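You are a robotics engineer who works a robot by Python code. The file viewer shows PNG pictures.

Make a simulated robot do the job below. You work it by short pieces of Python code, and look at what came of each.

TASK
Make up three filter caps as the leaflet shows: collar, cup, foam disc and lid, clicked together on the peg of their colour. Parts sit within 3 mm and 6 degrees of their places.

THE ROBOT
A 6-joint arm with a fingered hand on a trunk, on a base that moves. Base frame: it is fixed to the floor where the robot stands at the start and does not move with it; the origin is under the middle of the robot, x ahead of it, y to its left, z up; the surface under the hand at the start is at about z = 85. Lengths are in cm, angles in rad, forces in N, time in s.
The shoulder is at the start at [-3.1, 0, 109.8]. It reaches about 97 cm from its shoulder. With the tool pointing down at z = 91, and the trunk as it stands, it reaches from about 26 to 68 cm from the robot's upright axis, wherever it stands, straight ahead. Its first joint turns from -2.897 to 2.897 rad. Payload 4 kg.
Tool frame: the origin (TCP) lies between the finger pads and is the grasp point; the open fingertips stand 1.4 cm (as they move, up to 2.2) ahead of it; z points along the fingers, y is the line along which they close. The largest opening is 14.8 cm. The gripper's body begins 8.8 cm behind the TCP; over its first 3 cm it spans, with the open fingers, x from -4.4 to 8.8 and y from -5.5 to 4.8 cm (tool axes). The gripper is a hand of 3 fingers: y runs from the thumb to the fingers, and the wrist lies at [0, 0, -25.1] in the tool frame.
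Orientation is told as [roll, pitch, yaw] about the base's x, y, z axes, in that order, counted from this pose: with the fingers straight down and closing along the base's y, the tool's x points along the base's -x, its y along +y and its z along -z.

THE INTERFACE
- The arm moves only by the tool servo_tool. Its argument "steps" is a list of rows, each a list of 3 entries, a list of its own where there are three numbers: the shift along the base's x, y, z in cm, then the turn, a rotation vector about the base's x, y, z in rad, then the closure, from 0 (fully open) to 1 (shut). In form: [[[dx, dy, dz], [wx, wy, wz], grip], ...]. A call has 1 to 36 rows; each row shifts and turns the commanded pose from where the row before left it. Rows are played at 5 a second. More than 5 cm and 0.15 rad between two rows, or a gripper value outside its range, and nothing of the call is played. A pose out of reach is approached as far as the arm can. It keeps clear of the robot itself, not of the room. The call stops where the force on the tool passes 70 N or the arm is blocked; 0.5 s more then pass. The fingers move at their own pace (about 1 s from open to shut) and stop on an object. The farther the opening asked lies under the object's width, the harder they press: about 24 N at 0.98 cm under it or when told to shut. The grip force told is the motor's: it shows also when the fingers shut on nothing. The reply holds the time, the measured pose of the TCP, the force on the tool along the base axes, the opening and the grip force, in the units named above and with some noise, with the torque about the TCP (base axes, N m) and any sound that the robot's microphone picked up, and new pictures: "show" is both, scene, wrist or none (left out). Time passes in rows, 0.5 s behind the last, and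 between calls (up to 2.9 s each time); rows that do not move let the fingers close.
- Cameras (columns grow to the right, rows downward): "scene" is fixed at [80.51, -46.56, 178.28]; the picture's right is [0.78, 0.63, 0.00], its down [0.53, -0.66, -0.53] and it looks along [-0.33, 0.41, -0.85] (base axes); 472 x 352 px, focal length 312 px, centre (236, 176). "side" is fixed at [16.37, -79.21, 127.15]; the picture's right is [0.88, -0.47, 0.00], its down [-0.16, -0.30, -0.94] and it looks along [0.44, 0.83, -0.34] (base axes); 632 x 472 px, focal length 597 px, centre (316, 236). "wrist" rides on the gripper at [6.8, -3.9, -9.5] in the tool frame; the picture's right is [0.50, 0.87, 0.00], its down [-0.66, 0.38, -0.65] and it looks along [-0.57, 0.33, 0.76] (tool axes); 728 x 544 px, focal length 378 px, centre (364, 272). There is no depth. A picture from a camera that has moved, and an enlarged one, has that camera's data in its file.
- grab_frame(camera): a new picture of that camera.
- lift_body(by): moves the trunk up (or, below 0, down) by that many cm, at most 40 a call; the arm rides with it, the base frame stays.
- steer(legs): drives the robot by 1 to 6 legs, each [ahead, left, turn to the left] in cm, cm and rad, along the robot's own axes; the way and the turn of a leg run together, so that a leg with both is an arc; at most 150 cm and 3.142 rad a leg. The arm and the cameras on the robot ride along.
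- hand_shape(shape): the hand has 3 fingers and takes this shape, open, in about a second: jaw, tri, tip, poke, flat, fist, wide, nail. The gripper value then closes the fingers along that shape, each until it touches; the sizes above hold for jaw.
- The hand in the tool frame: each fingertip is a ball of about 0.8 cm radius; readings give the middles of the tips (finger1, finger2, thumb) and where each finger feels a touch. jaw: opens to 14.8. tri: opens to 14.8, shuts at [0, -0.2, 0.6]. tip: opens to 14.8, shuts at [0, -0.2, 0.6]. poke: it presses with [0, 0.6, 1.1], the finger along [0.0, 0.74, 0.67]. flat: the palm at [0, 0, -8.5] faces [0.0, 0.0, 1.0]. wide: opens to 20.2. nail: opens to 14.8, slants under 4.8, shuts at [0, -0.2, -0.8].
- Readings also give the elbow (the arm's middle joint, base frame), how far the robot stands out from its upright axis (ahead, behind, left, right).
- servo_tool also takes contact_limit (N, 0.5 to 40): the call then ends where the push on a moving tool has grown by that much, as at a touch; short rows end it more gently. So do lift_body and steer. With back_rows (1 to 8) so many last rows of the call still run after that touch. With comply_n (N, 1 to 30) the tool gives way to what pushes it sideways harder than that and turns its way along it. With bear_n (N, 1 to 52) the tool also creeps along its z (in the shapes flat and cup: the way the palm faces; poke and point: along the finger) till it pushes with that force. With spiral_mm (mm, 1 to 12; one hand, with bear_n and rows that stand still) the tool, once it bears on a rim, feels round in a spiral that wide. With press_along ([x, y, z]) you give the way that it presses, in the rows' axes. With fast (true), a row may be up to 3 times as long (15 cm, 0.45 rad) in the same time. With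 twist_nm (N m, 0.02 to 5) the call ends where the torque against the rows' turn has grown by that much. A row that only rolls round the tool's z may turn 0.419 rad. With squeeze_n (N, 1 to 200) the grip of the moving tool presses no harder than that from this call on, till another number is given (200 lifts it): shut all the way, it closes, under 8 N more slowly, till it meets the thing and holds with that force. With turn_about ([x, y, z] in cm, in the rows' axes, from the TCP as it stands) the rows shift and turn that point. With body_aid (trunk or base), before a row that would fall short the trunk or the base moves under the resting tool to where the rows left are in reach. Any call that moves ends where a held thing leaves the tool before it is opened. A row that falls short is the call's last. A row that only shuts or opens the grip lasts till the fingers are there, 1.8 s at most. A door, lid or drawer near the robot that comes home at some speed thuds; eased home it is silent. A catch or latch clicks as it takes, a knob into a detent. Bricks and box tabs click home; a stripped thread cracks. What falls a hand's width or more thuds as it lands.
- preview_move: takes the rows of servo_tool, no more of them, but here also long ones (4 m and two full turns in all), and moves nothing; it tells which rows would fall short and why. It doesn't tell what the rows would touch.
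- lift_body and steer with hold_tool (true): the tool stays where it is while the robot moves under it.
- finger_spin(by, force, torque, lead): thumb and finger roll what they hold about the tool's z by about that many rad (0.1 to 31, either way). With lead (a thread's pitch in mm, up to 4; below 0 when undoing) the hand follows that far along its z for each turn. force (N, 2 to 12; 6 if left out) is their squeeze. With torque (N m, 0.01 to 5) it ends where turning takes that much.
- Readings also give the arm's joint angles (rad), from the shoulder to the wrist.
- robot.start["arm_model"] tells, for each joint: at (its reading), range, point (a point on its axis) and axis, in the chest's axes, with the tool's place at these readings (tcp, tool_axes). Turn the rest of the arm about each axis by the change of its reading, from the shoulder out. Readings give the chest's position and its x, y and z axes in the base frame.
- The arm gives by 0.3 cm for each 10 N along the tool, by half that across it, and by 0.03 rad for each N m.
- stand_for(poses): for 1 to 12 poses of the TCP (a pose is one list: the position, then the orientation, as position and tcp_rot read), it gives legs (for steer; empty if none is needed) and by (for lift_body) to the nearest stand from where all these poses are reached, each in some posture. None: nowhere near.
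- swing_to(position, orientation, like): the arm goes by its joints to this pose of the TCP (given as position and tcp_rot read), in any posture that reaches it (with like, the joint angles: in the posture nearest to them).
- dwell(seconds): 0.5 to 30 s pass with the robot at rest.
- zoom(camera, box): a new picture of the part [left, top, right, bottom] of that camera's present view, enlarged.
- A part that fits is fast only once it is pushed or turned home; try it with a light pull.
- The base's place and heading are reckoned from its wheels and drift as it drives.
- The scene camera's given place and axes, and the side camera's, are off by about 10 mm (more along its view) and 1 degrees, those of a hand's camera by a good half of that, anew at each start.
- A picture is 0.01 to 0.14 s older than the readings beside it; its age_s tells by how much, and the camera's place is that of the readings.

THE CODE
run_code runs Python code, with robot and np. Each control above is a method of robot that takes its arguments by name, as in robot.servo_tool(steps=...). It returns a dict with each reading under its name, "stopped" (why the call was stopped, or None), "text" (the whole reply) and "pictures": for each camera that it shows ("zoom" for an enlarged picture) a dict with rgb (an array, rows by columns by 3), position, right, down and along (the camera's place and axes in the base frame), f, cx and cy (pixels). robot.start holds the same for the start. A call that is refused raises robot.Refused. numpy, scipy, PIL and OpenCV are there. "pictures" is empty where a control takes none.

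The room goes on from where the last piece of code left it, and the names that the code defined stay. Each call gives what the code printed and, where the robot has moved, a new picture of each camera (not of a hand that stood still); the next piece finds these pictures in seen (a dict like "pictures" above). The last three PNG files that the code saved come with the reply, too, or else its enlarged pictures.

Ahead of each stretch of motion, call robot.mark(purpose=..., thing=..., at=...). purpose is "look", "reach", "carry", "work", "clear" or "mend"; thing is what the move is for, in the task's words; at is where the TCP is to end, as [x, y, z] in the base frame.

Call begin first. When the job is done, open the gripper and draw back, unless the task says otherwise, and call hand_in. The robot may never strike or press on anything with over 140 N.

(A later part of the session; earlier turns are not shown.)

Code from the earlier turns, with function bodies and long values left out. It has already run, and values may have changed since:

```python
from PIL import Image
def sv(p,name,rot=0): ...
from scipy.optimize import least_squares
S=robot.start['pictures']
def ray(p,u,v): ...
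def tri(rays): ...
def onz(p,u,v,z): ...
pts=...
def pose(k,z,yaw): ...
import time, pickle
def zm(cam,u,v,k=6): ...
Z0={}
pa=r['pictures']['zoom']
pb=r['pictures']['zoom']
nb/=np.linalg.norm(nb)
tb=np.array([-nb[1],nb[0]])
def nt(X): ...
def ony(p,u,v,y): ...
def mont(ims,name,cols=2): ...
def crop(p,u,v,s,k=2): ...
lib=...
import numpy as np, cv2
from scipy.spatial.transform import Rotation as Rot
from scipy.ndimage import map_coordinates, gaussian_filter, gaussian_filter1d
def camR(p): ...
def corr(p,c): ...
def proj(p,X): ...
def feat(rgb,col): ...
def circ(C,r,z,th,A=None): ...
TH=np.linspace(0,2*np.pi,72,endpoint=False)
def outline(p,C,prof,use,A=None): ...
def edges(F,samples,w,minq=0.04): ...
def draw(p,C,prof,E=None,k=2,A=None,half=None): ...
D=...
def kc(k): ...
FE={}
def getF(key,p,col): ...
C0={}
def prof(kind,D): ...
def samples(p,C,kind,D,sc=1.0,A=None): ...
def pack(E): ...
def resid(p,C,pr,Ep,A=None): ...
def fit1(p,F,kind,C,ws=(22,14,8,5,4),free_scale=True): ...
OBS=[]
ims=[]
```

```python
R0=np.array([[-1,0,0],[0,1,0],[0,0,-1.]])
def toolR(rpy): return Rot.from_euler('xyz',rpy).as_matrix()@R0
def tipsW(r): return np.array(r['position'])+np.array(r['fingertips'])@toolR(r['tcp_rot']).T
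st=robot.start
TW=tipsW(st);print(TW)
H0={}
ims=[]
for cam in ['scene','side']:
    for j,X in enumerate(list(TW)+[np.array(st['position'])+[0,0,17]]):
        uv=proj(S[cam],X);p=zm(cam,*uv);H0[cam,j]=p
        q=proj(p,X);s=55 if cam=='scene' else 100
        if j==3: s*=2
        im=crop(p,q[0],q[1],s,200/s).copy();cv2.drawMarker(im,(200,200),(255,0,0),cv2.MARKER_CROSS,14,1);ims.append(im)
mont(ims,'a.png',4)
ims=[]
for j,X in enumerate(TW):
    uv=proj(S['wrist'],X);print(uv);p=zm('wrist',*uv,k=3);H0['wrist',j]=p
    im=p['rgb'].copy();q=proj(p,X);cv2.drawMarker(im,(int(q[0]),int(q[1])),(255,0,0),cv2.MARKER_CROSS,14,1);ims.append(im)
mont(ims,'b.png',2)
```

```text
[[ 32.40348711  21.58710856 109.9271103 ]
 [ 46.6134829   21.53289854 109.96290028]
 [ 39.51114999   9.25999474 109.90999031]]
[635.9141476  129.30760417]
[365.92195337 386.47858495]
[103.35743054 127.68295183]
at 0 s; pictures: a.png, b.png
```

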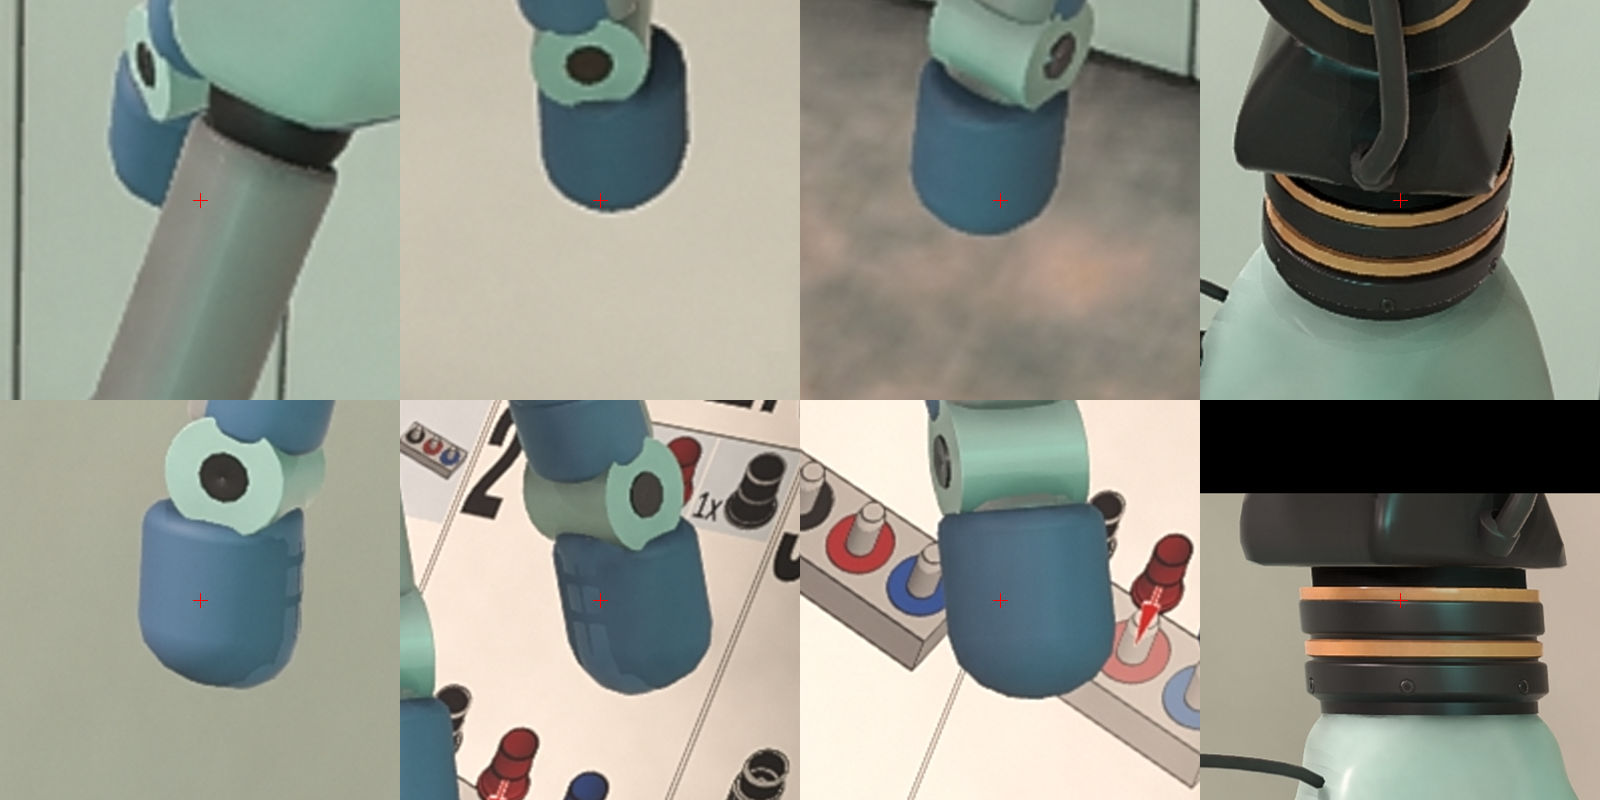

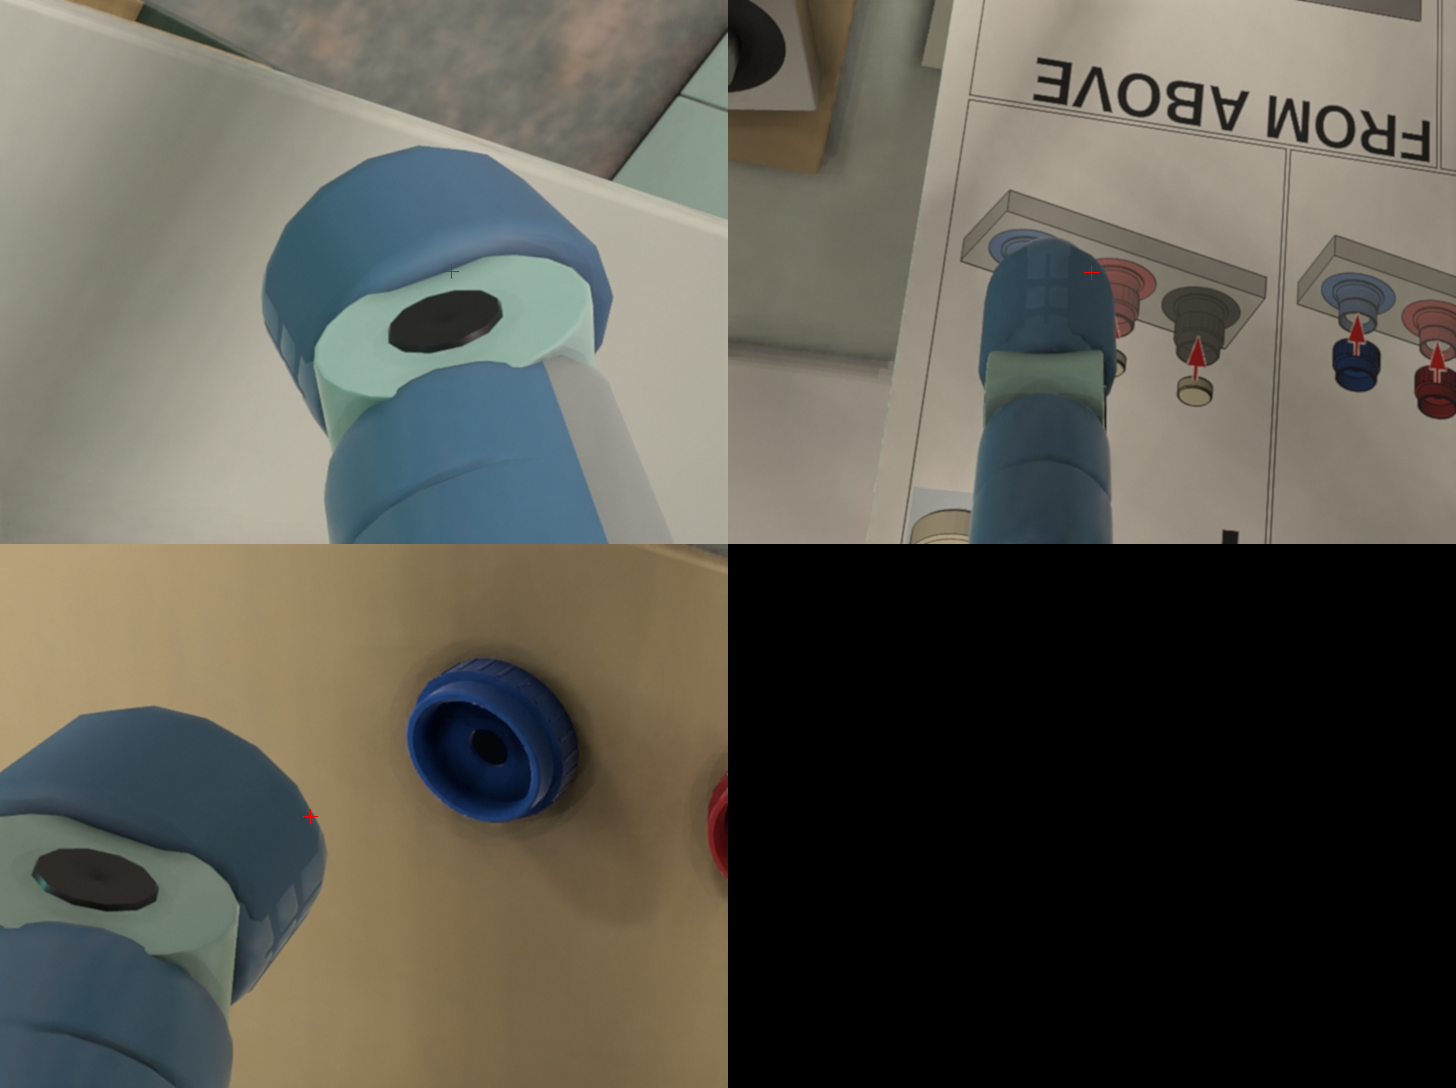

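```python
AZ=np.radians([30,150,270])  # tool-frame azimuths of finger1, finger2, thumb
def jointT(j,rho,z,w):
    a=AZ[j];return np.array([rho*np.cos(a)-w*np.sin(a),rho*np.sin(a)+w*np.cos(a),z])
Tp=np.array(st['position']);TR=toolR(st['tcp_rot'])
cand=[]
ims=[]
for cam in ['scene','side','wrist']:
    for j in range(3):
        for lev,(rho,z) in enumerate([(8.2,-1.6),(7.4,-4.7)]):
            for sg in (1,-1):
                X=Tp+TR@jointT(j,rho,z,0.85*sg);n=TR@(jointT(j,0,0,sg))
                v=S[cam]['position']-X;v/=np.linalg.norm(v)
                if v@n>0.2:
                    uv=proj(S[cam],X)
                    k=6 if cam!='wrist' else 3
                    p=zm(cam,*uv,k=k);q=proj(p,X);s={'scene':50,'side':66.67,'wrist':200}[cam]
                    im=crop(p,q[0],q[1],s,150/s).copy();im=cv2.resize(im,(300,300));cv2.putText(im,f'{len(cand)} {cam} {j} {lev} {sg}',(3,15),0,0.5,(255,0,0),1)
                    cand.append(dict(cam=cam,j=j,lev=lev,sg=sg,p=p,q=q,s=s));ims.append(im)
mont(ims,'a.png',4)
```

```text
at 0 s; pictures: a.png
```

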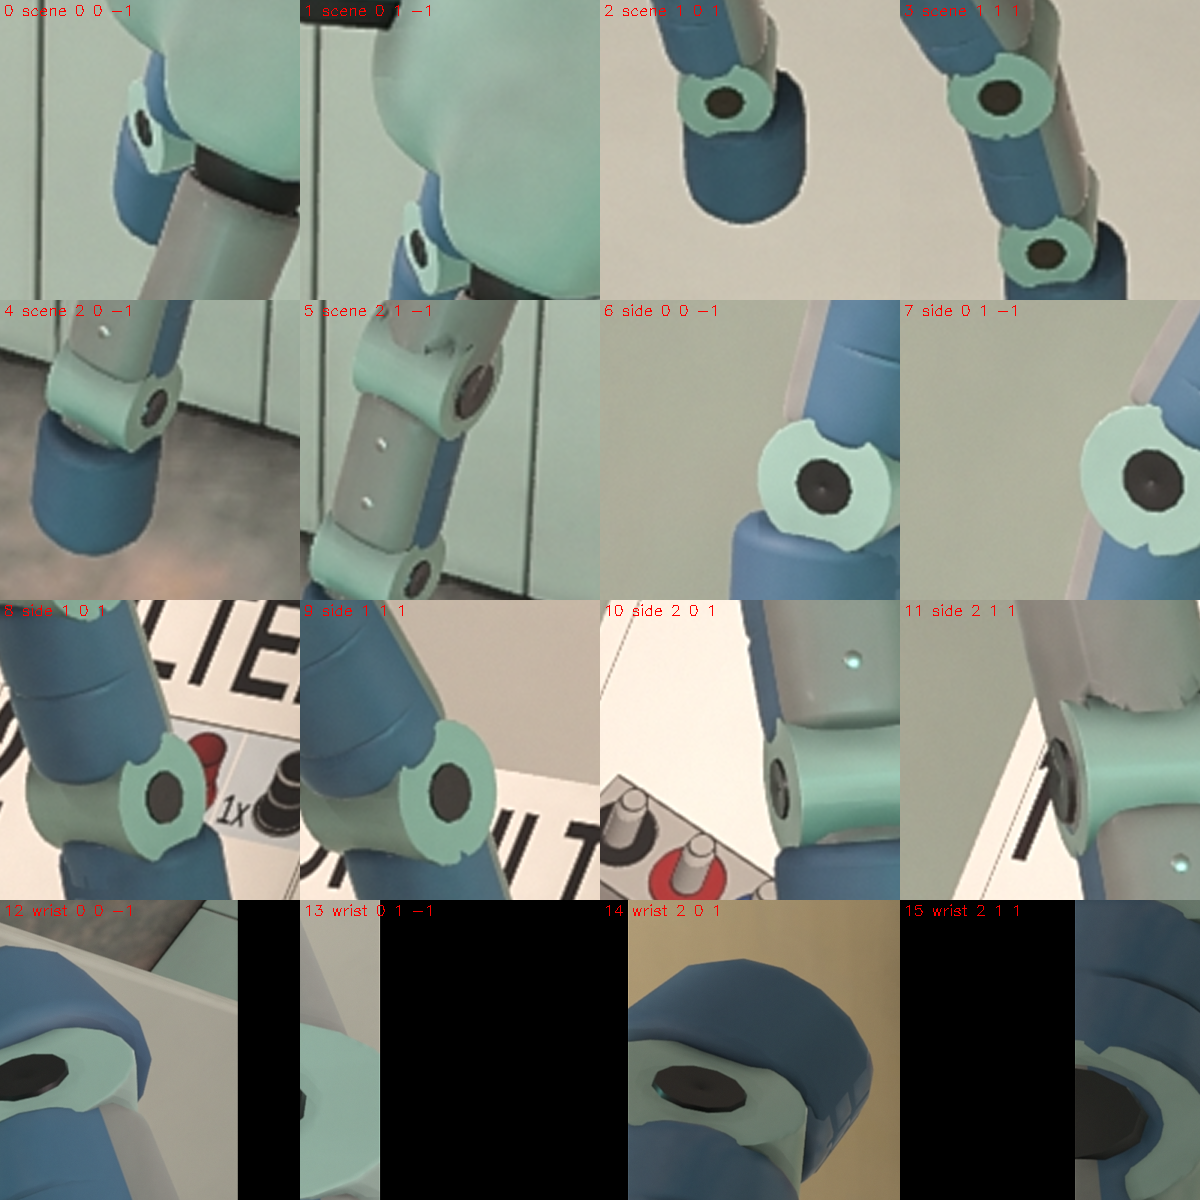

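```python
HP=[]  # hand points
for i,(u,v) in {0:(144,128),2:(124,102),3:(100,97),4:(154,107),6:(224,186),7:(253,180),8:(165,197),9:(150,193),10:(178,185)}.items():
    c=cand[i];k=150/c['s'];uv=c['q']-c['s']+np.array([u,v])/k+0.5
    HP.append(dict(cam=c['cam'],p=c['p'],uv=uv,j=c['j'],lev=c['lev'],sg=c['sg'],T=(Tp,TR),ep=0,sig=1.0))
HP.append(dict(cam='wrist',p=H0['wrist',0],uv=np.array([445.5,320.5]),j=0,lev=0,sg=-1,T=(Tp,TR),ep=0,sig=4))
HP.append(dict(cam='wrist',p=H0['wrist',2],uv=np.array([97.5,334.5]),j=2,lev=0,sg=1,T=(Tp,TR),ep=0,sig=4))
HP.append(dict(cam='wrist',p=S['wrist'],uv=np.array([665.5,258.5]),j=0,lev=1,sg=-1,T=(Tp,TR),ep=0,sig=2))
for j,(u,v) in enumerate([(222,288),(236,294),(233,298)]):
    p=H0['side',j];q=proj(p,TW[j]);HP.append(dict(cam='side',p=p,uv=q-100+np.array([u,v])/2+0.5,j=j,lev=2,sg=0,T=(Tp,TR),ep=0,sig=3.0))
HP.append(dict(cam='wrist',p=H0['wrist',1],uv=np.array([320.,300.]),j=1,lev=3,sg=0,T=(Tp,TR),ep=0,sig=3))
HP.append(dict(cam='wrist',p=H0['wrist',1],uv=np.array([313.,535.]),j=1,lev=4,sg=0,T=(Tp,TR),ep=0,sig=3))
keys=list(pts)
PAR={}
for c in ['scene','side','wrist']: PAR['c_'+c]=np.zeros(6)
for k in keys: PAR[k]=C0[k,'scene'][:2].copy()
for k in D: PAR[k]=np.array([D[k]])
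PAR['h0']=np.array([8.2,-1.6,0.85]);PAR['h1']=np.array([7.4,-4.7,0.9]);PAR['h2']=np.array([8.1,1.4,0]);PAR['h3']=np.array([7.2,0.,0]);PAR['h4']=np.array([6.5,-3.,0])
PAR['drift']=np.zeros(3)
PRI={'c_scene':(np.zeros(6),np.array([.7,.7,1.5,.012,.012,.012])),'c_side':(np.zeros(6),np.array([.7,.7,1.5,.012,.012,.012])),'c_wrist':(np.zeros(6),np.array([.4,.4,.8,.007,.007,.007])),
 'h2':(np.array([8.1,1.4,0]),np.array([.3,.08,.01])),'h3':(np.array([7.2,0,0]),np.array([.3,2,.01])),'h4':(np.array([6.5,-3,0]),np.array([.3,2,.01])),'drift':(np.zeros(3),np.array([1,1,.02])),'col_hf':(np.array([.12]),np.array([.03]))}
def drifted(p,dr):
    # pictures of the wrist taken before the drive, told in the frame as reckoned after it
    Rz=Rot.from_rotvec([0,0,dr[2]]).as_matrix();q=dict(p);c=np.array([20,-22,0.])
    q['position']=Rz@(p['position']-c)+c+[dr[0],dr[1],0]
    for a in('right','down','along'):q[a]=Rz@p[a]
    return q
EPOCH=0
def bundle(verbose=True,fixed=()):
    names=[n for n in PAR if n not in fixed];sz=[len(PAR[n]) for n in names];off=np.r_[0,np.cumsum(sz)]
    def un(x):
        Q=dict(PAR);Q.update({n:x[off[i]:off[i+1]] for i,n in enumerate(names)});return Q
    def f(x,split=False):
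        Q=un(x);Dd={k:Q[k][0] for k in D};out=[]
        for o in OBS:
            p=corr(o['p'],Q['c_'+o['cam']])
            if o['cam']=='wrist' and o['ep']<EPOCH: p=drifted(p,Q['drift'])
            kind=kc(o['k'])[0]
            r=resid(p,[*Q[o['k']],Dd['zb']],prof(kind,Dd)[0],o['Ep'])
            sig={'scene':0.5,'side':0.8,'wrist':o.get('sig',1.5)}[o['cam']]*(2 if kind=='f' else 1)
            r=r/sig;r=np.sign(r)*np.sqrt(np.log1p(r*r))
            out.append(r*np.sqrt(8/len(r)))
        for h in HP:
            p=corr(h['p'],Q['c_'+h['cam']]);a=Q['h%d'%h['lev']]
            X=h['T'][0]+h['T'][1]@jointT(h['j'],a[0],a[1],a[2]*(h['sg'] or 1))
            if h['cam']!='wrist' and h['ep']<EPOCH:
                X=drifted(dict(position=X,right=X,down=X,along=X),Q['drift'])['position']
            out.append((proj(p,X)-h['uv'])/h['sig'])
        for n,(m,s) in PRI.items(): out.append((Q[n]-m)/s)
        return out if split else np.concatenate(out)
    x0=np.concatenate([PAR[n] for n in names])
    s=least_squares(f,x0,x_scale='jac',max_nfev=60)
    PAR.update({n:v.copy() for n,v in un(s.x).items()})
    for k in D: D[k]=float(PAR[k][0])
    sd=np.sqrt(np.diag(np.linalg.pinv(s.jac.T@s.jac)))
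    if verbose:
        for i,n in enumerate(names): print(n,PAR[n].round(4 if n[:2]=='c_' or n=='drift' else 2),'+-',sd[off[i]:off[i+1]].round(3))
        o=f(s.x,True)
        print('obs',[(a['k'],a['cam'][:2],round(float(np.linalg.norm(r)),1)) for a,r in zip(OBS,o)])
        print('hand',[r.round(1).tolist() for r in o[len(OBS):len(OBS)+len(HP)]])
    return s
t0=time.time();s=bundle(False);s=bundle();print(s.cost,time.time()-t0)
```

```text
Traceback (most recent call last):
  File "code17", line 62, in <module>
    t0=time.time();s=bundle(False);s=bundle();print(s.cost,time.time()-t0)
                     ~~~~~~^^^^^^^
  File "code17", line 52, in bundle
    s=least_squares(f,x0,x_scale='jac',max_nfev=60)
  File "code17", line 39, in f
    r=resid(p,[*Q[o['k']],Dd['zb']],prof(kind,Dd)[0],o['Ep'])
  File "code14", line 21, in resid
    X=circ(C,pr[i,0],pr[i,1],th,A)
ValueError: operands could not be broadcast together with shapes (2,) (76,3)
at 0 s; pictures: none, as the robot has not moved
```

```python
D['lid_R']=D.pop('lid_r');PAR['lid_R']=np.array([D['lid_R']]);PAR['lid_r']=C0['lid_r','scene'][:2].copy()
def prof(kind,D):
    if kind=='col': return [(D['col_rf'],0),(D['col_rf'],D['col_hf']),(1.80,0.25),(1.62,0.8),(D['col_rn']+.04,1.45),(D['col_rn'],D['col_h']-0.05)],[0,1,5]
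    if kind=='cup': return [(D['cup_r1'],0),(D['cup_r1'],D['cup_h1']),(D['cup_r2'],D['cup_h1']+.01),(D['cup_r2'],D['cup_h']-0.05)],[0,1,3]
    if kind=='lid': return [(D['lid_R'],0),(D['lid_R'],D['lid_h']-0.05)],[0,1]
    if kind=='f': return [(D['f_r'],0.05),(D['f_r'],D['f_h']-0.1)],[0,1]
    if kind=='peg': return [(D['disk_r'],D['blk'])],[0]
t0=time.time();s=bundle(False)
def cam(p,c): return corr(p,PAR['c_'+c])
def Cof(k): return np.r_[PAR[k],D['zb']]
def reedge(w=4):
    for o in OBS:
        p=cam(o['p'],o['cam'])
        if o['cam']=='wrist' and o['ep']<EPOCH: p=drifted(p,PAR['drift'])
        sm=samples(p,Cof(o['k']),kc(o['k'])[0],D)
        if o.get('mask') is not None: sm=[e for e in sm if o['mask'](e[2])]
        E=edges(o['F'],sm,w+(2 if o['cam']=='wrist' else 0))
        if len(E)>10:o['Ep']=pack(E)
reedge();s=bundle();print(s.cost,time.time()-t0)
```

```text
c_scene [-0.0772 -0.125   0.8595 -0.0033 -0.0017  0.0154] +- [0.205 0.289 0.865 0.002 0.002 0.002]
c_side [ 0.1533 -0.2668 -0.0706  0.0041 -0.0039 -0.0092] +- [0.268 0.171 0.856 0.001 0.002 0.001]
c_wrist [ 0.7643 -0.0623  0.1336  0.0095  0.001   0.0096] +- [0.03  0.065 0.137 0.001 0.002 0.001]
lid_r [64.18 -9.4 ] +- [0.22  0.246]
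lid_k [ 71.16 -11.41] +- [0.281 0.266]
lid_b [ 72.67 -31.95] +- [0.299 0.444]
col_r [ 59.76 -31.3 ] +- [0.191 0.434]
col_k [ 72.59 -18.69] +- [0.295 0.328]
col_b [76.83 -6.15] +- [0.33  0.225]
cup_r [47.16 12.37] +- [0.072 0.065]
cup_b [48.79  4.81] +- [0.086 0.121]
cup_k [ 79.39 -31.61] +- [0.357 0.443]
f1 [ 59.64 -39.35] +- [0.196 0.505]
f2 [ 77.95 -25.98] +- [0.343 0.394]
f3 [ 84.52 -26.59] +- [0.401 0.401]
peg_k [68.49 17.42] +- [0.258 0.072]
peg_r [71.88 11.06] +- [0.287 0.095]
peg_b [75.25  4.69] +- [0.316 0.139]
col_rf [2.12] +- [0.02]
col_hf [0.13] +- [0.018]
col_rn [1.56] +- [0.018]
col_h [2.5] +- [0.026]
cup_r1 [1.91] +- [0.018]
cup_h1 [1.28] +- [0.029]
cup_r2 [1.65] +- [0.019]
cup_h [2.35] +- [0.025]
lid_h [1.17] +- [0.017]
f_r [1.32] +- [0.015]
f_h [0.92] +- [0.022]
disk_r [3.08] +- [0.027]
blk [1.8] +- [0.023]
zb [86.24] +- [0.223]
h0 [ 7.82 -1.58  0.82] +- [0.071 0.095 0.021]
h1 [ 6.67 -4.76  0.88] +- [0.065 0.107 0.047]
h2 [ 8.36  1.4  -0.  ] +- [0.095 0.078 0.01 ]
h3 [ 7.25 -0.17 -0.  ] +- [0.291 0.212 0.01 ]
h4 [ 6.6  -3.72 -0.  ] +- [0.288 0.165 0.01 ]
drift [0. 0. 0.] +- [1.   1.   0.02]
lid_R [1.97] +- [0.018]
obs [('lid_r', 'sc', 1.5), ('lid_r', 'si', 1.4), ('lid_k', 'sc', 1.5), ('lid_k', 'si', 1.5), ('lid_b', 'sc', 1.8), ('lid_b', 'si', 1.6), ('col_r', 'sc', 0.9), ('col_r', 'si', 0.9), ('col_k', 'sc', 0.9), ('col_k', 'si', 0.7), ('col_b', 'sc', 1.0), ('col_b', 'si', 1.1), ('cup_r', 'sc', 1.9), ('cup_r', 'si', 1.1), ('cup_b', 'sc', 1.7), ('cup_b', 'si', 1.1), ('cup_k', 'sc', 2.4), ('cup_k', 'si', 1.6), ('f1', 'sc', 1.7), ('f1', 'si', 1.0), ('f2', 'sc', 2.1), ('f2', 'si', 1.0), ('f3', 'sc', 0.9), ('f3', 'si', 1.2), ('peg_k', 'sc', 0.3), ('peg_k', 'si', 0.4), ('peg_r', 'sc', 0.4), ('peg_r', 'si', 0.8), ('peg_b', 'sc', 1.2), ('peg_b', 'si', 0.8), ('cup_b',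 'wr', 1.4), ('cup_r', 'wr', 1.5), ('peg_b', 'wr', 0.5), ('peg_r', 'wr', 0.5), ('peg_k', 'wr', 0.3)]
hand [[-0.3, -0.3], [-0.2, 0.4], [-0.0, 0.3], [0.4, -0.2], [-0.6, -0.7], [-0.2, -0.1], [-0.3, -0.1], [-0.2, 0.0], [-0.1, 0.9], [0.3, -0.0], [0.5, 0.5], [-0.1, 0.1], [1.1, -0.3], [0.9, -0.3], [0.4, 0.3], [-0.6, -0.0], [-0.9, -0.0]]
37.43037927701299 26.329162120819092
at 0 s; pictures: none, as the robot has not moved
```

```python
sc=cam(S['scene'],'scene');sd_=cam(S['side'],'side')
for uv in [(250,100),(225,153),(190,225),(160,285),(128,350)]: print('edge',nt(onz(sc,*uv,85.2)))
pa_=cam(pa,'side');pb_=cam(pb,'scene')
X,e=tri([ray(pa_,352,321),ray(pb_,256,174)]);print('leaflet TR',X.round(1),np.round(e,2),nt(X))
X,e=tri([ray(sd_,225,256),ray(pb_,146,247)]);print('leaflet BR',X.round(1),np.round(e,2),nt(X))
c=onz(sd_,45,219,85.2);print('bench corner',nt(c))
o,d=ray(pa_,77,2);s_=(c[:2]@tb-o[:2]@tb)/(d[:2]@tb);Xs=o+s_*d;print('shelf corner',nt(Xs))
for uv in [(392,0),(370,80),(340,220),(312,350)]: print('shelf edge',nt(onz(pb_,*uv,Xs[2])))
for n,t in [(11,-27.5),(12,-27.5),(12,-28.5)]:
    b=n*nb+t*tb;sh=b+[-3.05,0.55]
    print(n,t,b.round(1),{k:round(float(np.linalg.norm(PAR[k]-sh)),1) for k in keys})
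```

```text
edge [34.4 20.8 85.2]
edge [34.7 -7.4 85.2]
edge [ 34.7 -37.4  85.2]
edge [ 34.5 -57.2  85.2]
edge [ 34.4 -74.6  85.2]
leaflet TR [ 64.8  26.1 111.5] [0.2 0.2] [ 69.6   5.7 111.5]
leaflet BR [50.3 21.1 86.1] [0.08 0.08] [54.3  5.2 86.1]
bench corner [40.2 53.6 85.2]
shelf corner [ 81.6  53.6 132.4]
shelf edge [ 79.8  24.7 132.4]
shelf edge [ 78.2   4.5 132.4]
shelf edge [ 77.  -21.1 132.4]
shelf edge [ 76.2 -38.  132.4]
11 -27.5 [ 18.7 -23. ] {'lid_r': 50.3, 'lid_k': 56.6, 'lid_b': 57.8, 'col_r': 45.0, 'col_k': 57.1, 'col_b': 63.3, 'cup_r': 47.0, 'cup_b': 42.9, 'cup_k': 64.4, 'f1': 47.2, 'f2': 62.4, 'f3': 69.0, 'peg_k': 66.2, 'peg_r': 65.5, 'peg_b': 65.5}
12 -27.5 [ 19.6 -22.7] {'lid_r': 49.3, 'lid_k': 55.6, 'lid_b': 56.9, 'col_r': 44.1, 'col_k': 56.1, 'col_b': 62.3, 'cup_r': 46.1, 'cup_b': 42.0, 'cup_k': 63.5, 'f1': 46.4, 'f2': 61.5, 'f3': 68.1, 'peg_k': 65.3, 'peg_r': 64.5, 'peg_b': 64.5}
12 -28.5 [ 19.9 -23.7] {'lid_r': 49.3, 'lid_k': 55.5, 'lid_b': 56.5, 'col_r': 43.7, 'col_k': 55.9, 'col_b': 62.3, 'cup_r': 46.6, 'cup_b': 42.4, 'cup_k': 63.1, 'f1': 45.8, 'f2': 61.1, 'f3': 67.7, 'peg_k': 65.6, 'peg_r': 64.7, 'peg_b': 64.7}
at 0 s; pictures: none, as the robot has not moved
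```

```python
robot.mark(purpose="reach",thing="blue collar",at=[58.7,-5.9,110.5])
r=robot.steer(legs=[[19.2,-23.4,0.0]])
print(r['text'])
last=r
```

```text
clock: 3.0
position: [58.55, -5.35, 110.51]
tcp_rot: [0.0, 0.001, 0.001]
wrist_force: [0.3, -0.2, -0.2]
ft_torque: [0.01, -0.01, 0.0]
grip_width: 14.79
grip_force: 0.2
shape: jaw
fingertips: [[7.11, 4.09, 0.61], [-7.1, 4.05, 0.56], [-0.01, -8.23, 0.62]]
joint angles: [-0.429, 0.098, 0.0, 1.723, -0.07, 1.18, -1.121]
elbow: [28.14, -19.6, 145.44]
trunk travel left (down, up): [-25.0, 6.7]
robot x, y, heading: [18.92, -22.49, 0.0]
stands out: [47.8, 29.3, 35.6, 26.0]
chest position: [13.02, -22.95, 110.39]
chest axes: [[0.988, 0.0026, -0.1543], [-0.0026, 1.0, 0.0003], [0.1543, 0.0001, 0.988]]
at 3 s; pictures: scene, wrist, side
```

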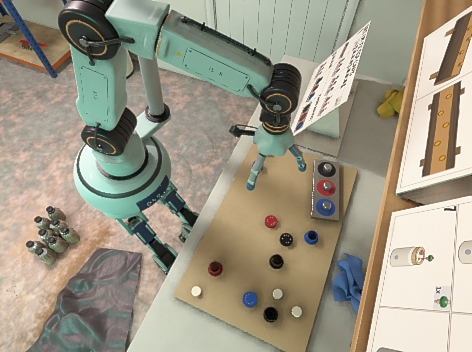

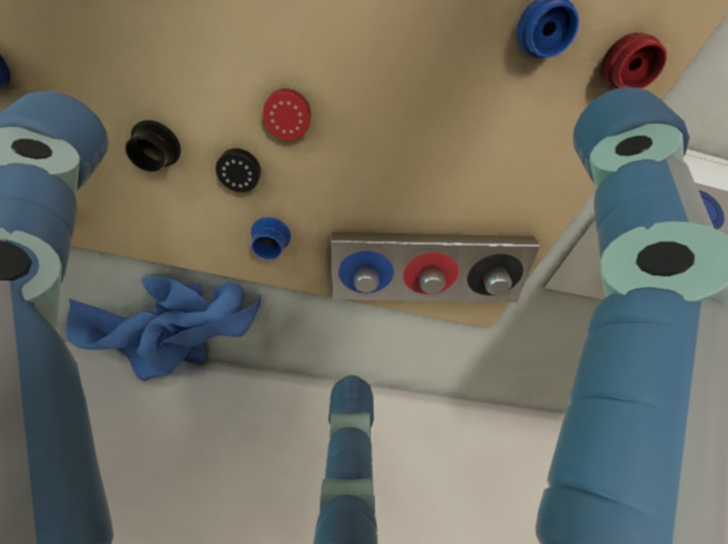

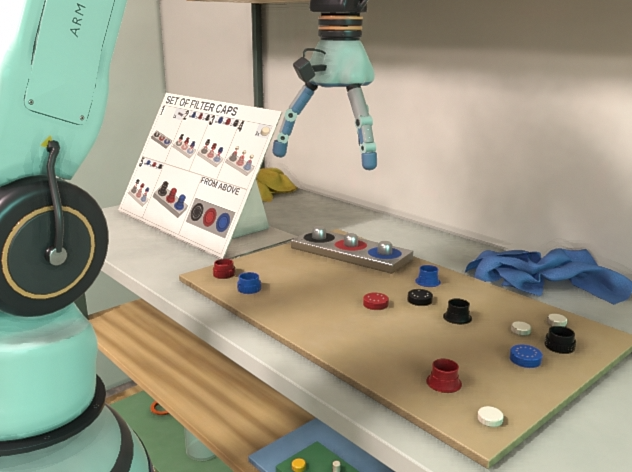

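```python
r=robot.zoom(camera="side",box=[135,85,240,164]); sv(r['pictures']['zoom'],'a.png')
EPOCH=1
def add_wrist(ks,base=None,free=False,show=True,kz=None):
    base=base or robot.grab_frame(camera='wrist')['pictures']['wrist']
    pw=cam(base,'wrist');ims=[];res={}
    for k in ks:
        kind,col=kc(k);C=Cof(k);pr=prof(kind,D)[0]
        uv=np.vstack([proj(pw,circ(C,r_,z_,TH)) for r_,z_ in pr]);c=(uv.min(0)+uv.max(0))/2;ext=(uv.max(0)-uv.min(0)).max()
        kk=kz or float(np.clip(544/(ext*1.7),1.2,6))
        p=zm('wrist',*c,k=kk);F=feat(p['rgb'],col)
        Cf,sc_,E,m,pr=fit1(cam(p,'wrist'),F,kind,C,ws=(40,25,14,8,5,4))
        print(k,'d',(Cf-C)[:2].round(2),'scale',round(sc_,3),len(E),m.round(2),'zoom',round(kk,1))
        res[k]=dict(k=k,cam='wrist',p=p,F=F,Ep=pack(E),ep=1,sig=1.5)
        ims.append(draw(cam(p,'wrist'),Cf,pr,E))
    if show: mont(ims,'b.png',min(4,len(ims)))
    return res
new=add_wrist(['col_b','col_k','lid_r','lid_k','peg_b','peg_r','peg_k','cup_b'],seen['wrist'])
def hand_cands(r,cams=('scene','side')):
    Tp=np.array(r['position']);TR=toolR(r['tcp_rot']);out=[];ims=[]
    for c_ in cams:
        pc=cam(S[c_],c_)
        for j in range(3):
            for lev in (0,1):
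                if j==2 and lev==1: continue
                a=PAR['h%d'%lev]
                for sg in (1,-1):
                    X=Tp+TR@jointT(j,a[0],a[1],a[2]*sg);n=TR@jointT(j,0,0,sg);v=pc['position']-X;v/=np.linalg.norm(v)
                    if v@n>0.25:
                        p=zm(c_,*proj(pc,X));q=proj(cam(p,c_),X);s={'scene':50,'side':75}[c_]
                        im=crop(p,q[0],q[1],s,150/s).copy();cv2.putText(im,f'{len(out)} {c_} {j} {lev} {sg}',(3,15),0,0.5,(255,0,0),1)
                        out.append(dict(cam=c_,j=j,lev=lev,sg=sg,p=p,q=q,s=s,T=(Tp,TR)));ims.append(im)
    mont(ims,'c.png',4);return out
cand=hand_cands(last)
```

```text
col_b d [-0.43  0.61] scale 0.998 94 0.16 zoom 6.0
col_k d [-0.4   0.66] scale 0.997 92 0.31 zoom 5.6
lid_r d [-0.39  0.61] scale 0.998 74 0.19 zoom 6.0
lid_k d [-0.43  0.64] scale 0.992 72 0.54 zoom 6.0
peg_b d [-0.45  0.58] scale 0.998 59 0.1 zoom 5.7
peg_r d [-0.45  0.55] scale 1.0 59 0.07 zoom 5.7
peg_k d [-0.44  0.53] scale 0.999 59 0.1 zoom 5.7
cup_b d [-0.36  0.54] scale 1.0 65 0.26 zoom 5.0
at 3 s; pictures: a.png, b.png, c.png
```

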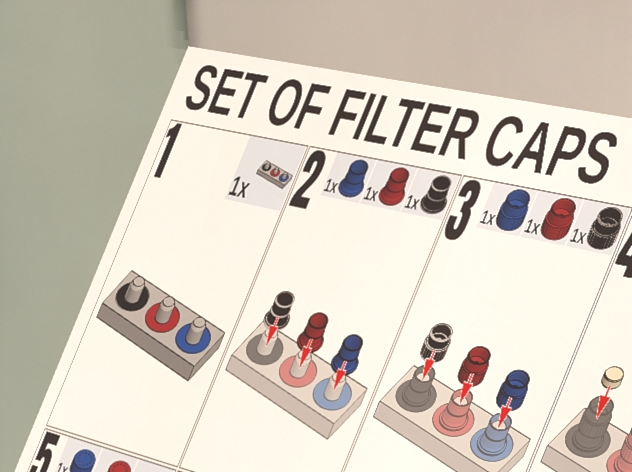

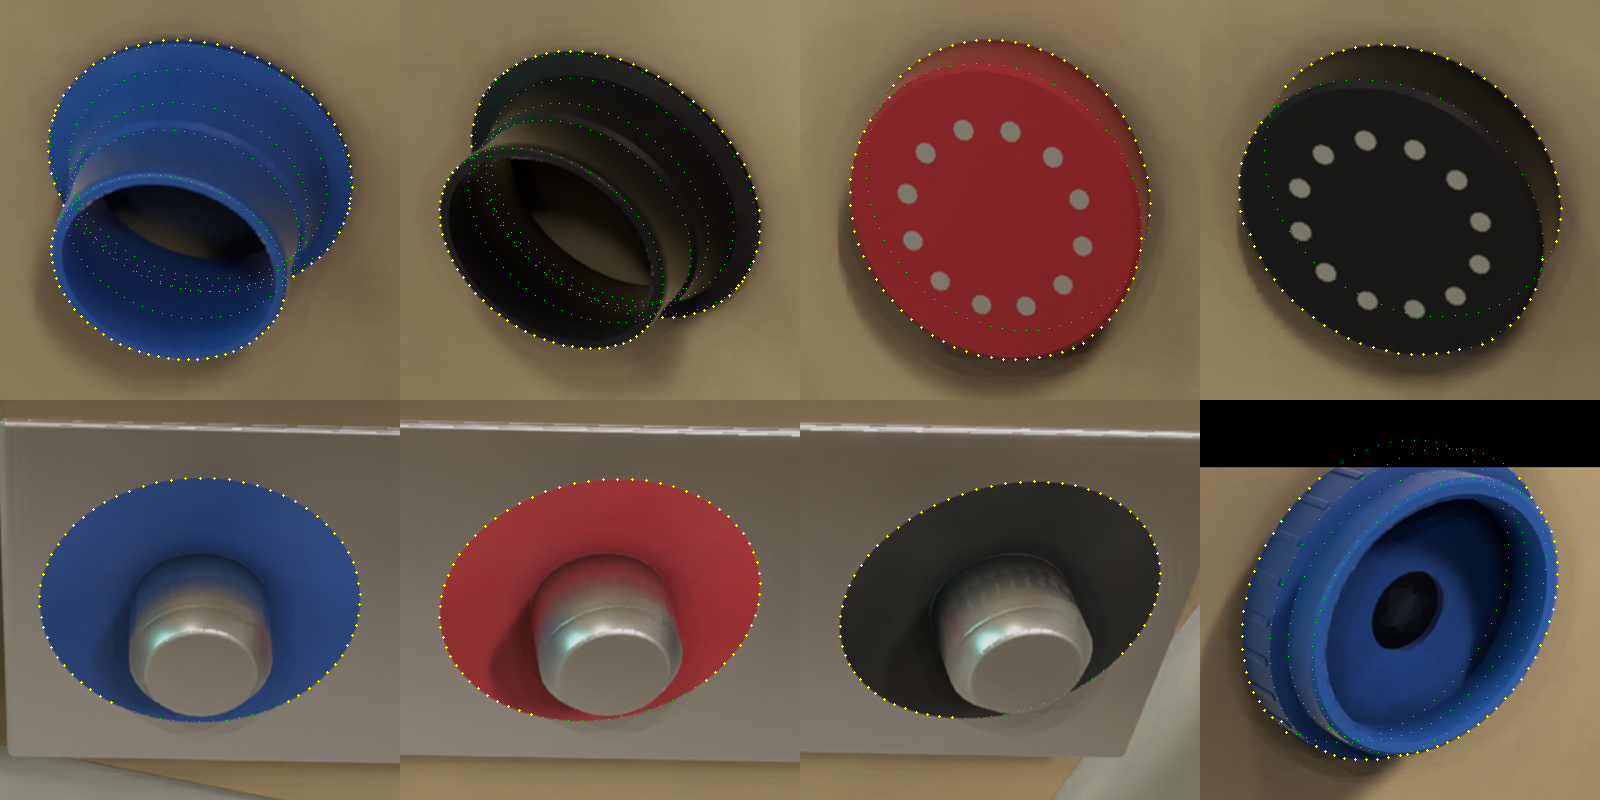

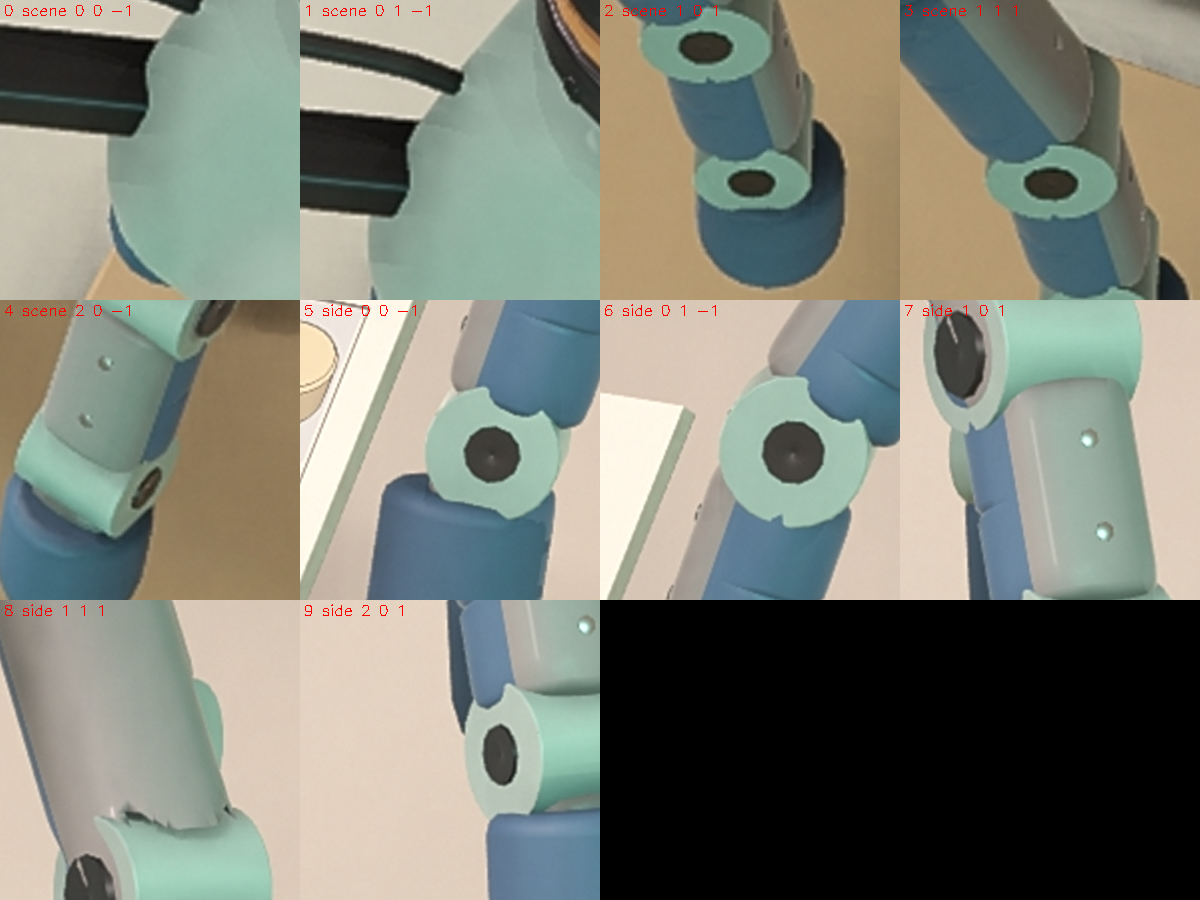

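```python
for i,(u,v) in {2:(151,182),3:(151,183),4:(146,187),5:(192,154),6:(193,152),9:(200,155)}.items():
    c=cand[i];k=150/c['s'];uv=c['q']-c['s']+np.array([u,v])/k+0.5
    HP.append(dict(cam=c['cam'],p=c['p'],uv=uv,j=c['j'],lev=c['lev'],sg=c['sg'],T=c['T'],ep=1,sig=1.0))
OBS+=list(new.values())
for k in keys: PAR[k]=PAR[k]+[-0.43,0.6]
PAR['drift']=np.array([-0.43,0.6,0])
for c_ in ('scene','side'):
    PAR['c_'+c_][:3]+=camR(S[c_]).T@np.array([-0.43,0.6,0])
s=bundle(False);reedge();s=bundle();print(s.cost)
for i in range(3):
    r=robot.grab_frame(camera='wrist');print(r['text'].replace('\n',' | '),r['pictures']['wrist']['position'])
```

```text
c_scene [ 1.075e-01 -3.621e-01  8.459e-01 -2.000e-04 -3.500e-03  1.320e-02] +- [0.144 0.104 0.875 0.001 0.001 0.001]
c_side [-0.1192 -0.2883 -0.1632  0.0043 -0.0076 -0.0096] +- [0.129 0.158 0.918 0.001 0.001 0.001]
c_wrist [ 0.7303 -0.0264  0.0128  0.01    0.0023  0.0096] +- [0.023 0.064 0.156 0.001 0.001 0.001]
lid_r [63.83 -8.82] +- [0.06  0.048]
lid_k [ 70.84 -10.82] +- [0.133 0.068]
lid_b [ 72.43 -31.46] +- [0.153 0.281]
col_r [ 59.46 -30.85] +- [0.042 0.274]
col_k [ 72.3  -18.13] +- [0.149 0.142]
col_b [76.51 -5.54] +- [0.193 0.04 ]
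cup_r [46.67 13.01] +- [0.13  0.198]
cup_b [48.34  5.41] +- [0.111 0.119]
cup_k [ 79.17 -31.11] +- [0.223 0.278]
f1 [ 59.37 -38.93] +- [0.054 0.359]
f2 [ 77.7  -25.45] +- [0.207 0.22 ]
f3 [ 84.3  -26.04] +- [0.277 0.227]
peg_k [68.09 18.13] +- [0.11  0.252]
peg_r [71.49 11.74] +- [0.143 0.185]
peg_b [74.9   5.35] +- [0.177 0.12 ]
col_rf [2.13] +- [0.023]
col_hf [0.13] +- [0.018]
col_rn [1.56] +- [0.02]
col_h [2.52] +- [0.03]
cup_r1 [1.92] +- [0.021]
cup_h1 [1.3] +- [0.031]
cup_r2 [1.66] +- [0.02]
cup_h [2.36] +- [0.029]
lid_h [1.17] +- [0.018]
f_r [1.32] +- [0.017]
f_h [0.92] +- [0.023]
disk_r [3.1] +- [0.033]
blk [1.83] +- [0.024]
zb [86.11] +- [0.264]
h0 [ 7.88 -1.59  0.83] +- [0.084 0.095 0.018]
h1 [ 6.73 -4.79  0.85] +- [0.074 0.111 0.036]
h2 [ 8.41  1.4  -0.  ] +- [0.107 0.078 0.01 ]
h3 [ 7.23 -0.25 -0.  ] +- [0.291 0.214 0.01 ]
h4 [ 6.55 -3.82 -0.  ] +- [0.288 0.168 0.01 ]
drift [-0.4877  0.6388  0.0011] +- [0.211 0.253 0.001]
lid_R [1.98] +- [0.022]
obs [('lid_r', 'sc', 1.6), ('lid_r', 'si', 1.5), ('lid_k', 'sc', 2.0), ('lid_k', 'si', 1.6), ('lid_b', 'sc', 1.8), ('lid_b', 'si', 1.7), ('col_r', 'sc', 1.3), ('col_r', 'si', 1.0), ('col_k', 'sc', 1.1), ('col_k', 'si', 1.2), ('col_b', 'sc', 1.0), ('col_b', 'si', 1.3), ('cup_r', 'sc', 2.0), ('cup_r', 'si', 1.4), ('cup_b', 'sc', 2.0), ('cup_b', 'si', 1.1), ('cup_k', 'sc', 2.3), ('cup_k', 'si', 1.7), ('f1', 'sc', 1.7), ('f1', 'si', 1.0), ('f2', 'sc', 2.1), ('f2', 'si', 1.0), ('f3', 'sc', 0.9), ('f3', 'si', 1.2), ('peg_k', 'sc', 0.7), ('peg_k', 'si', 1.1), ('peg_r', 'sc', 0.6), ('peg_r', 'si', 1.1), ('peg_b', 'sc', 1.2), ('peg_b', 'si', 1.2), ('cup_b', 'wr', 1.6), ('cup_r', 'wr', 1.7), ('peg_b', 'wr', 0.9), ('peg_r', 'wr', 1.1), ('peg_k', 'wr', 1.3), ('col_b', 'wr', 0.7), ('col_k', 'wr', 2.1), ('lid_r', 'wr', 1.4), ('lid_k',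 'wr', 2.4), ('peg_b', 'wr', 0.9), ('peg_r', 'wr', 1.0), ('peg_k', 'wr', 1.0), ('cup_b', 'wr', 1.2)]
hand [[-0.0, -0.5], [0.4, 0.1], [0.6, -0.5], [0.1, -0.8], [-1.5, -0.6], [-1.0, 0.1], [0.2, -0.2], [-0.6, 0.0], [-1.0, 1.0], [0.4, -0.5], [2.1, -0.2], [0.2, -0.5], [1.1, -0.2], [1.0, -0.3], [-0.0, 0.3], [-0.3, -0.0], [-0.4, -0.0], [0.0, 1.1], [0.1, 0.2], [-1.0, -0.1], [1.3, -0.5], [1.1, 0.0], [1.7, -0.5]]
62.72066117029452
taken [ 51.88  -9.33 119.97]
taken [ 51.88  -9.33 119.97]
taken [ 51.88  -9.33 119.97]
at 3 s; pictures: none, as the robot has not moved
```

```python
LOG=[]
def G(w): return float(np.clip(1-w/14.8,0,1))
grip=0.0
def brief(r):
    ex=[l for l in r['text'].split('\n') if not l.startswith(('clock','position','tcp_rot','wrist_force','ft_torque','grip_','shape','fingertips:','joint angles','elbow','trunk travel','robot x','stands out','chest'))]
    print('t',r['clock'],'pos',r['position'],'rot',r['tcp_rot'],'F',r['wrist_force'],'T',r['ft_torque'],'w',r['grip_width'],'gf',r['grip_force'],'stop',r['stopped'],ex)
def servo(rows,**kw):
    global last,grip
    r=robot.servo_tool(steps=[[[float(a) for a in d],[float(a) for a in w],float(g)] for d,w,g in rows],**kw)
    last=r;grip=rows[-1][2];LOG.append((rows,kw,{k:v for k,v in r.items() if k!='pictures'}));brief(r);return r
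def bez(ctrl,n=300):
    from math import comb
    c=np.array(ctrl,float);m=len(c)-1;t=np.linspace(0,1,n)[:,None]
    return sum(comb(m,i)*t**i*(1-t)**(m-i)*c[i] for i in range(m+1))
def rows_along(path,g1=None,yaw=None,vmax=3.6,gspan=(0.1,0.8),nmin=3,rspan=(0.1,0.9),rot=None):
    path=np.array(path,float);sarc=np.r_[0,np.cumsum(np.linalg.norm(np.diff(path,axis=0),axis=1))];L=sarc[-1]
    n=max(nmin,int(np.ceil(1.5*L/vmax)));u=np.linspace(0,1,n+1);e=3*u**2-2*u**3
    Q=np.stack([np.interp(e*L,sarc,path[:,i]) for i in range(3)],1)
    w=np.zeros(3)
    if yaw is not None or rot is not None:
        tgt=Rot.from_euler('xyz',rot if rot is not None else [0,0,yaw])
        w=(tgt*Rot.from_euler('xyz',last['tcp_rot']).inv()).as_rotvec()
    ur=np.clip((u-rspan[0])/(rspan[1]-rspan[0]),0,1);er=3*ur**2-2*ur**3
    g1=grip if g1 is None else g1
    gs=grip+(g1-grip)*np.clip((u-gspan[0])/(gspan[1]-gspan[0]),0,1)
    return [(Q[i+1]-Q[i],w*(er[i+1]-er[i]),gs[i+1]) for i in range(n)]
def pos(): return np.array(last['position'],float)
def check(rows):
    print(robot.preview_move(steps=[[[float(a) for a in d],[float(a) for a in w],float(g)] for d,w,g in rows])['text'].split('\n')[0])
tgt=np.r_[PAR['col_b'],92.3]
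p0=pos()
rows=rows_along(bez([p0,p0+[5,0,-11],tgt+[-3,0,4],tgt]),G(5.2),yaw=0)
check(rows)
robot.mark(purpose="reach",thing="blue collar",at=[float(tgt[0]),float(tgt[1]),88.7])
r=servo(rows);print(r['fingertips'],r['elbow'],r['chest position'])
```

```text
every row is in reach
t 5.6 pos [76.76, -5.6, 92.4] rot [0.0, 0.003, 0.001] F [0.5, -0.7, -0.1] T [0.02, 0.0, 0.0] w 4.79 gf 0.0 stop None ["joints allow a turn about the tool's z of: [4.189, -1.745]"]
[[2.4, 1.33, 0.45], [-2.38, 1.36, 0.4], [0.0, -3.0, 0.59]] [45.9, -15.15, 131.02] [13.01, -22.94, 110.39]
at 6 s; pictures: scene, wrist, side
```

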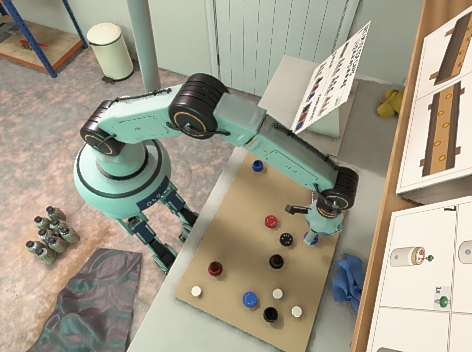

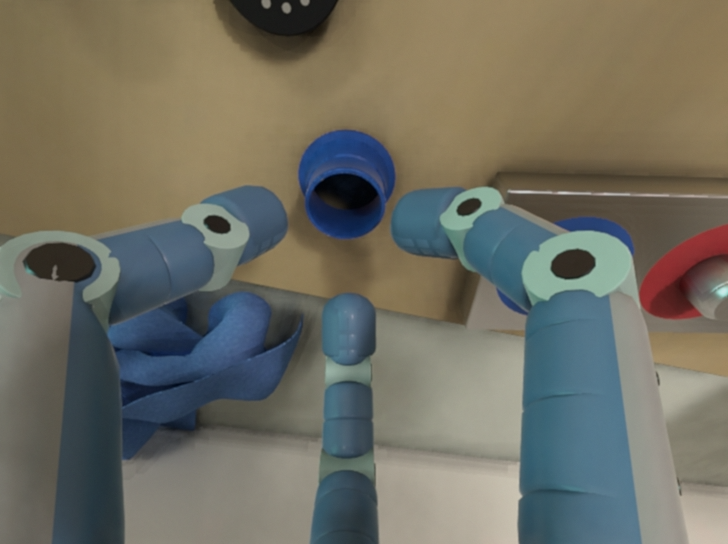

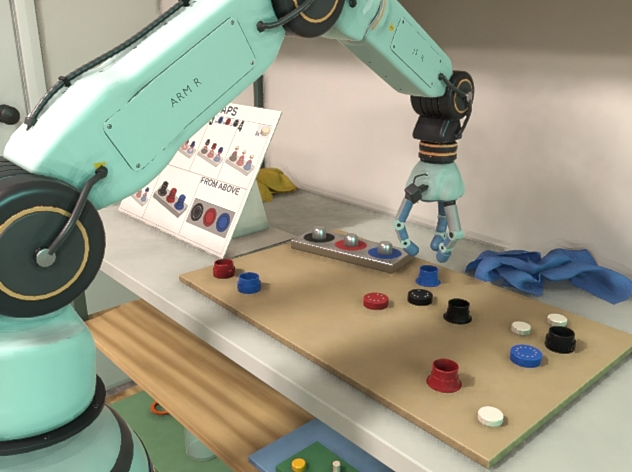

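```python
def rest(s=0.5):
    global last
    last=robot.dwell(seconds=s);brief(last);print(last['fingertips']);return last
rest()
new=add_wrist(['col_b'])
cand=hand_cands(last,('side',))
p=zm('side',430,250,5);sv(p,'a.png')
```

```text
t 6.1 pos [76.76, -5.58, 92.42] rot [0.0, 0.001, 0.001] F [-0.4, 0.5, 0.0] T [0.01, -0.03, -0.01] w 5.14 gf 0.0 stop None ['mean force: [0.25, 0.09, 0.1]']
[[2.93, 1.73, 0.62], [-2.8, 1.71, 0.64], [0.06, -3.27, 0.59]]
col_b d [ 0.07 -0.02] scale 1.013 94 0.25 zoom 3.0
at 6 s; pictures: scene, wrist, side, b.png, c.png, a.png
```

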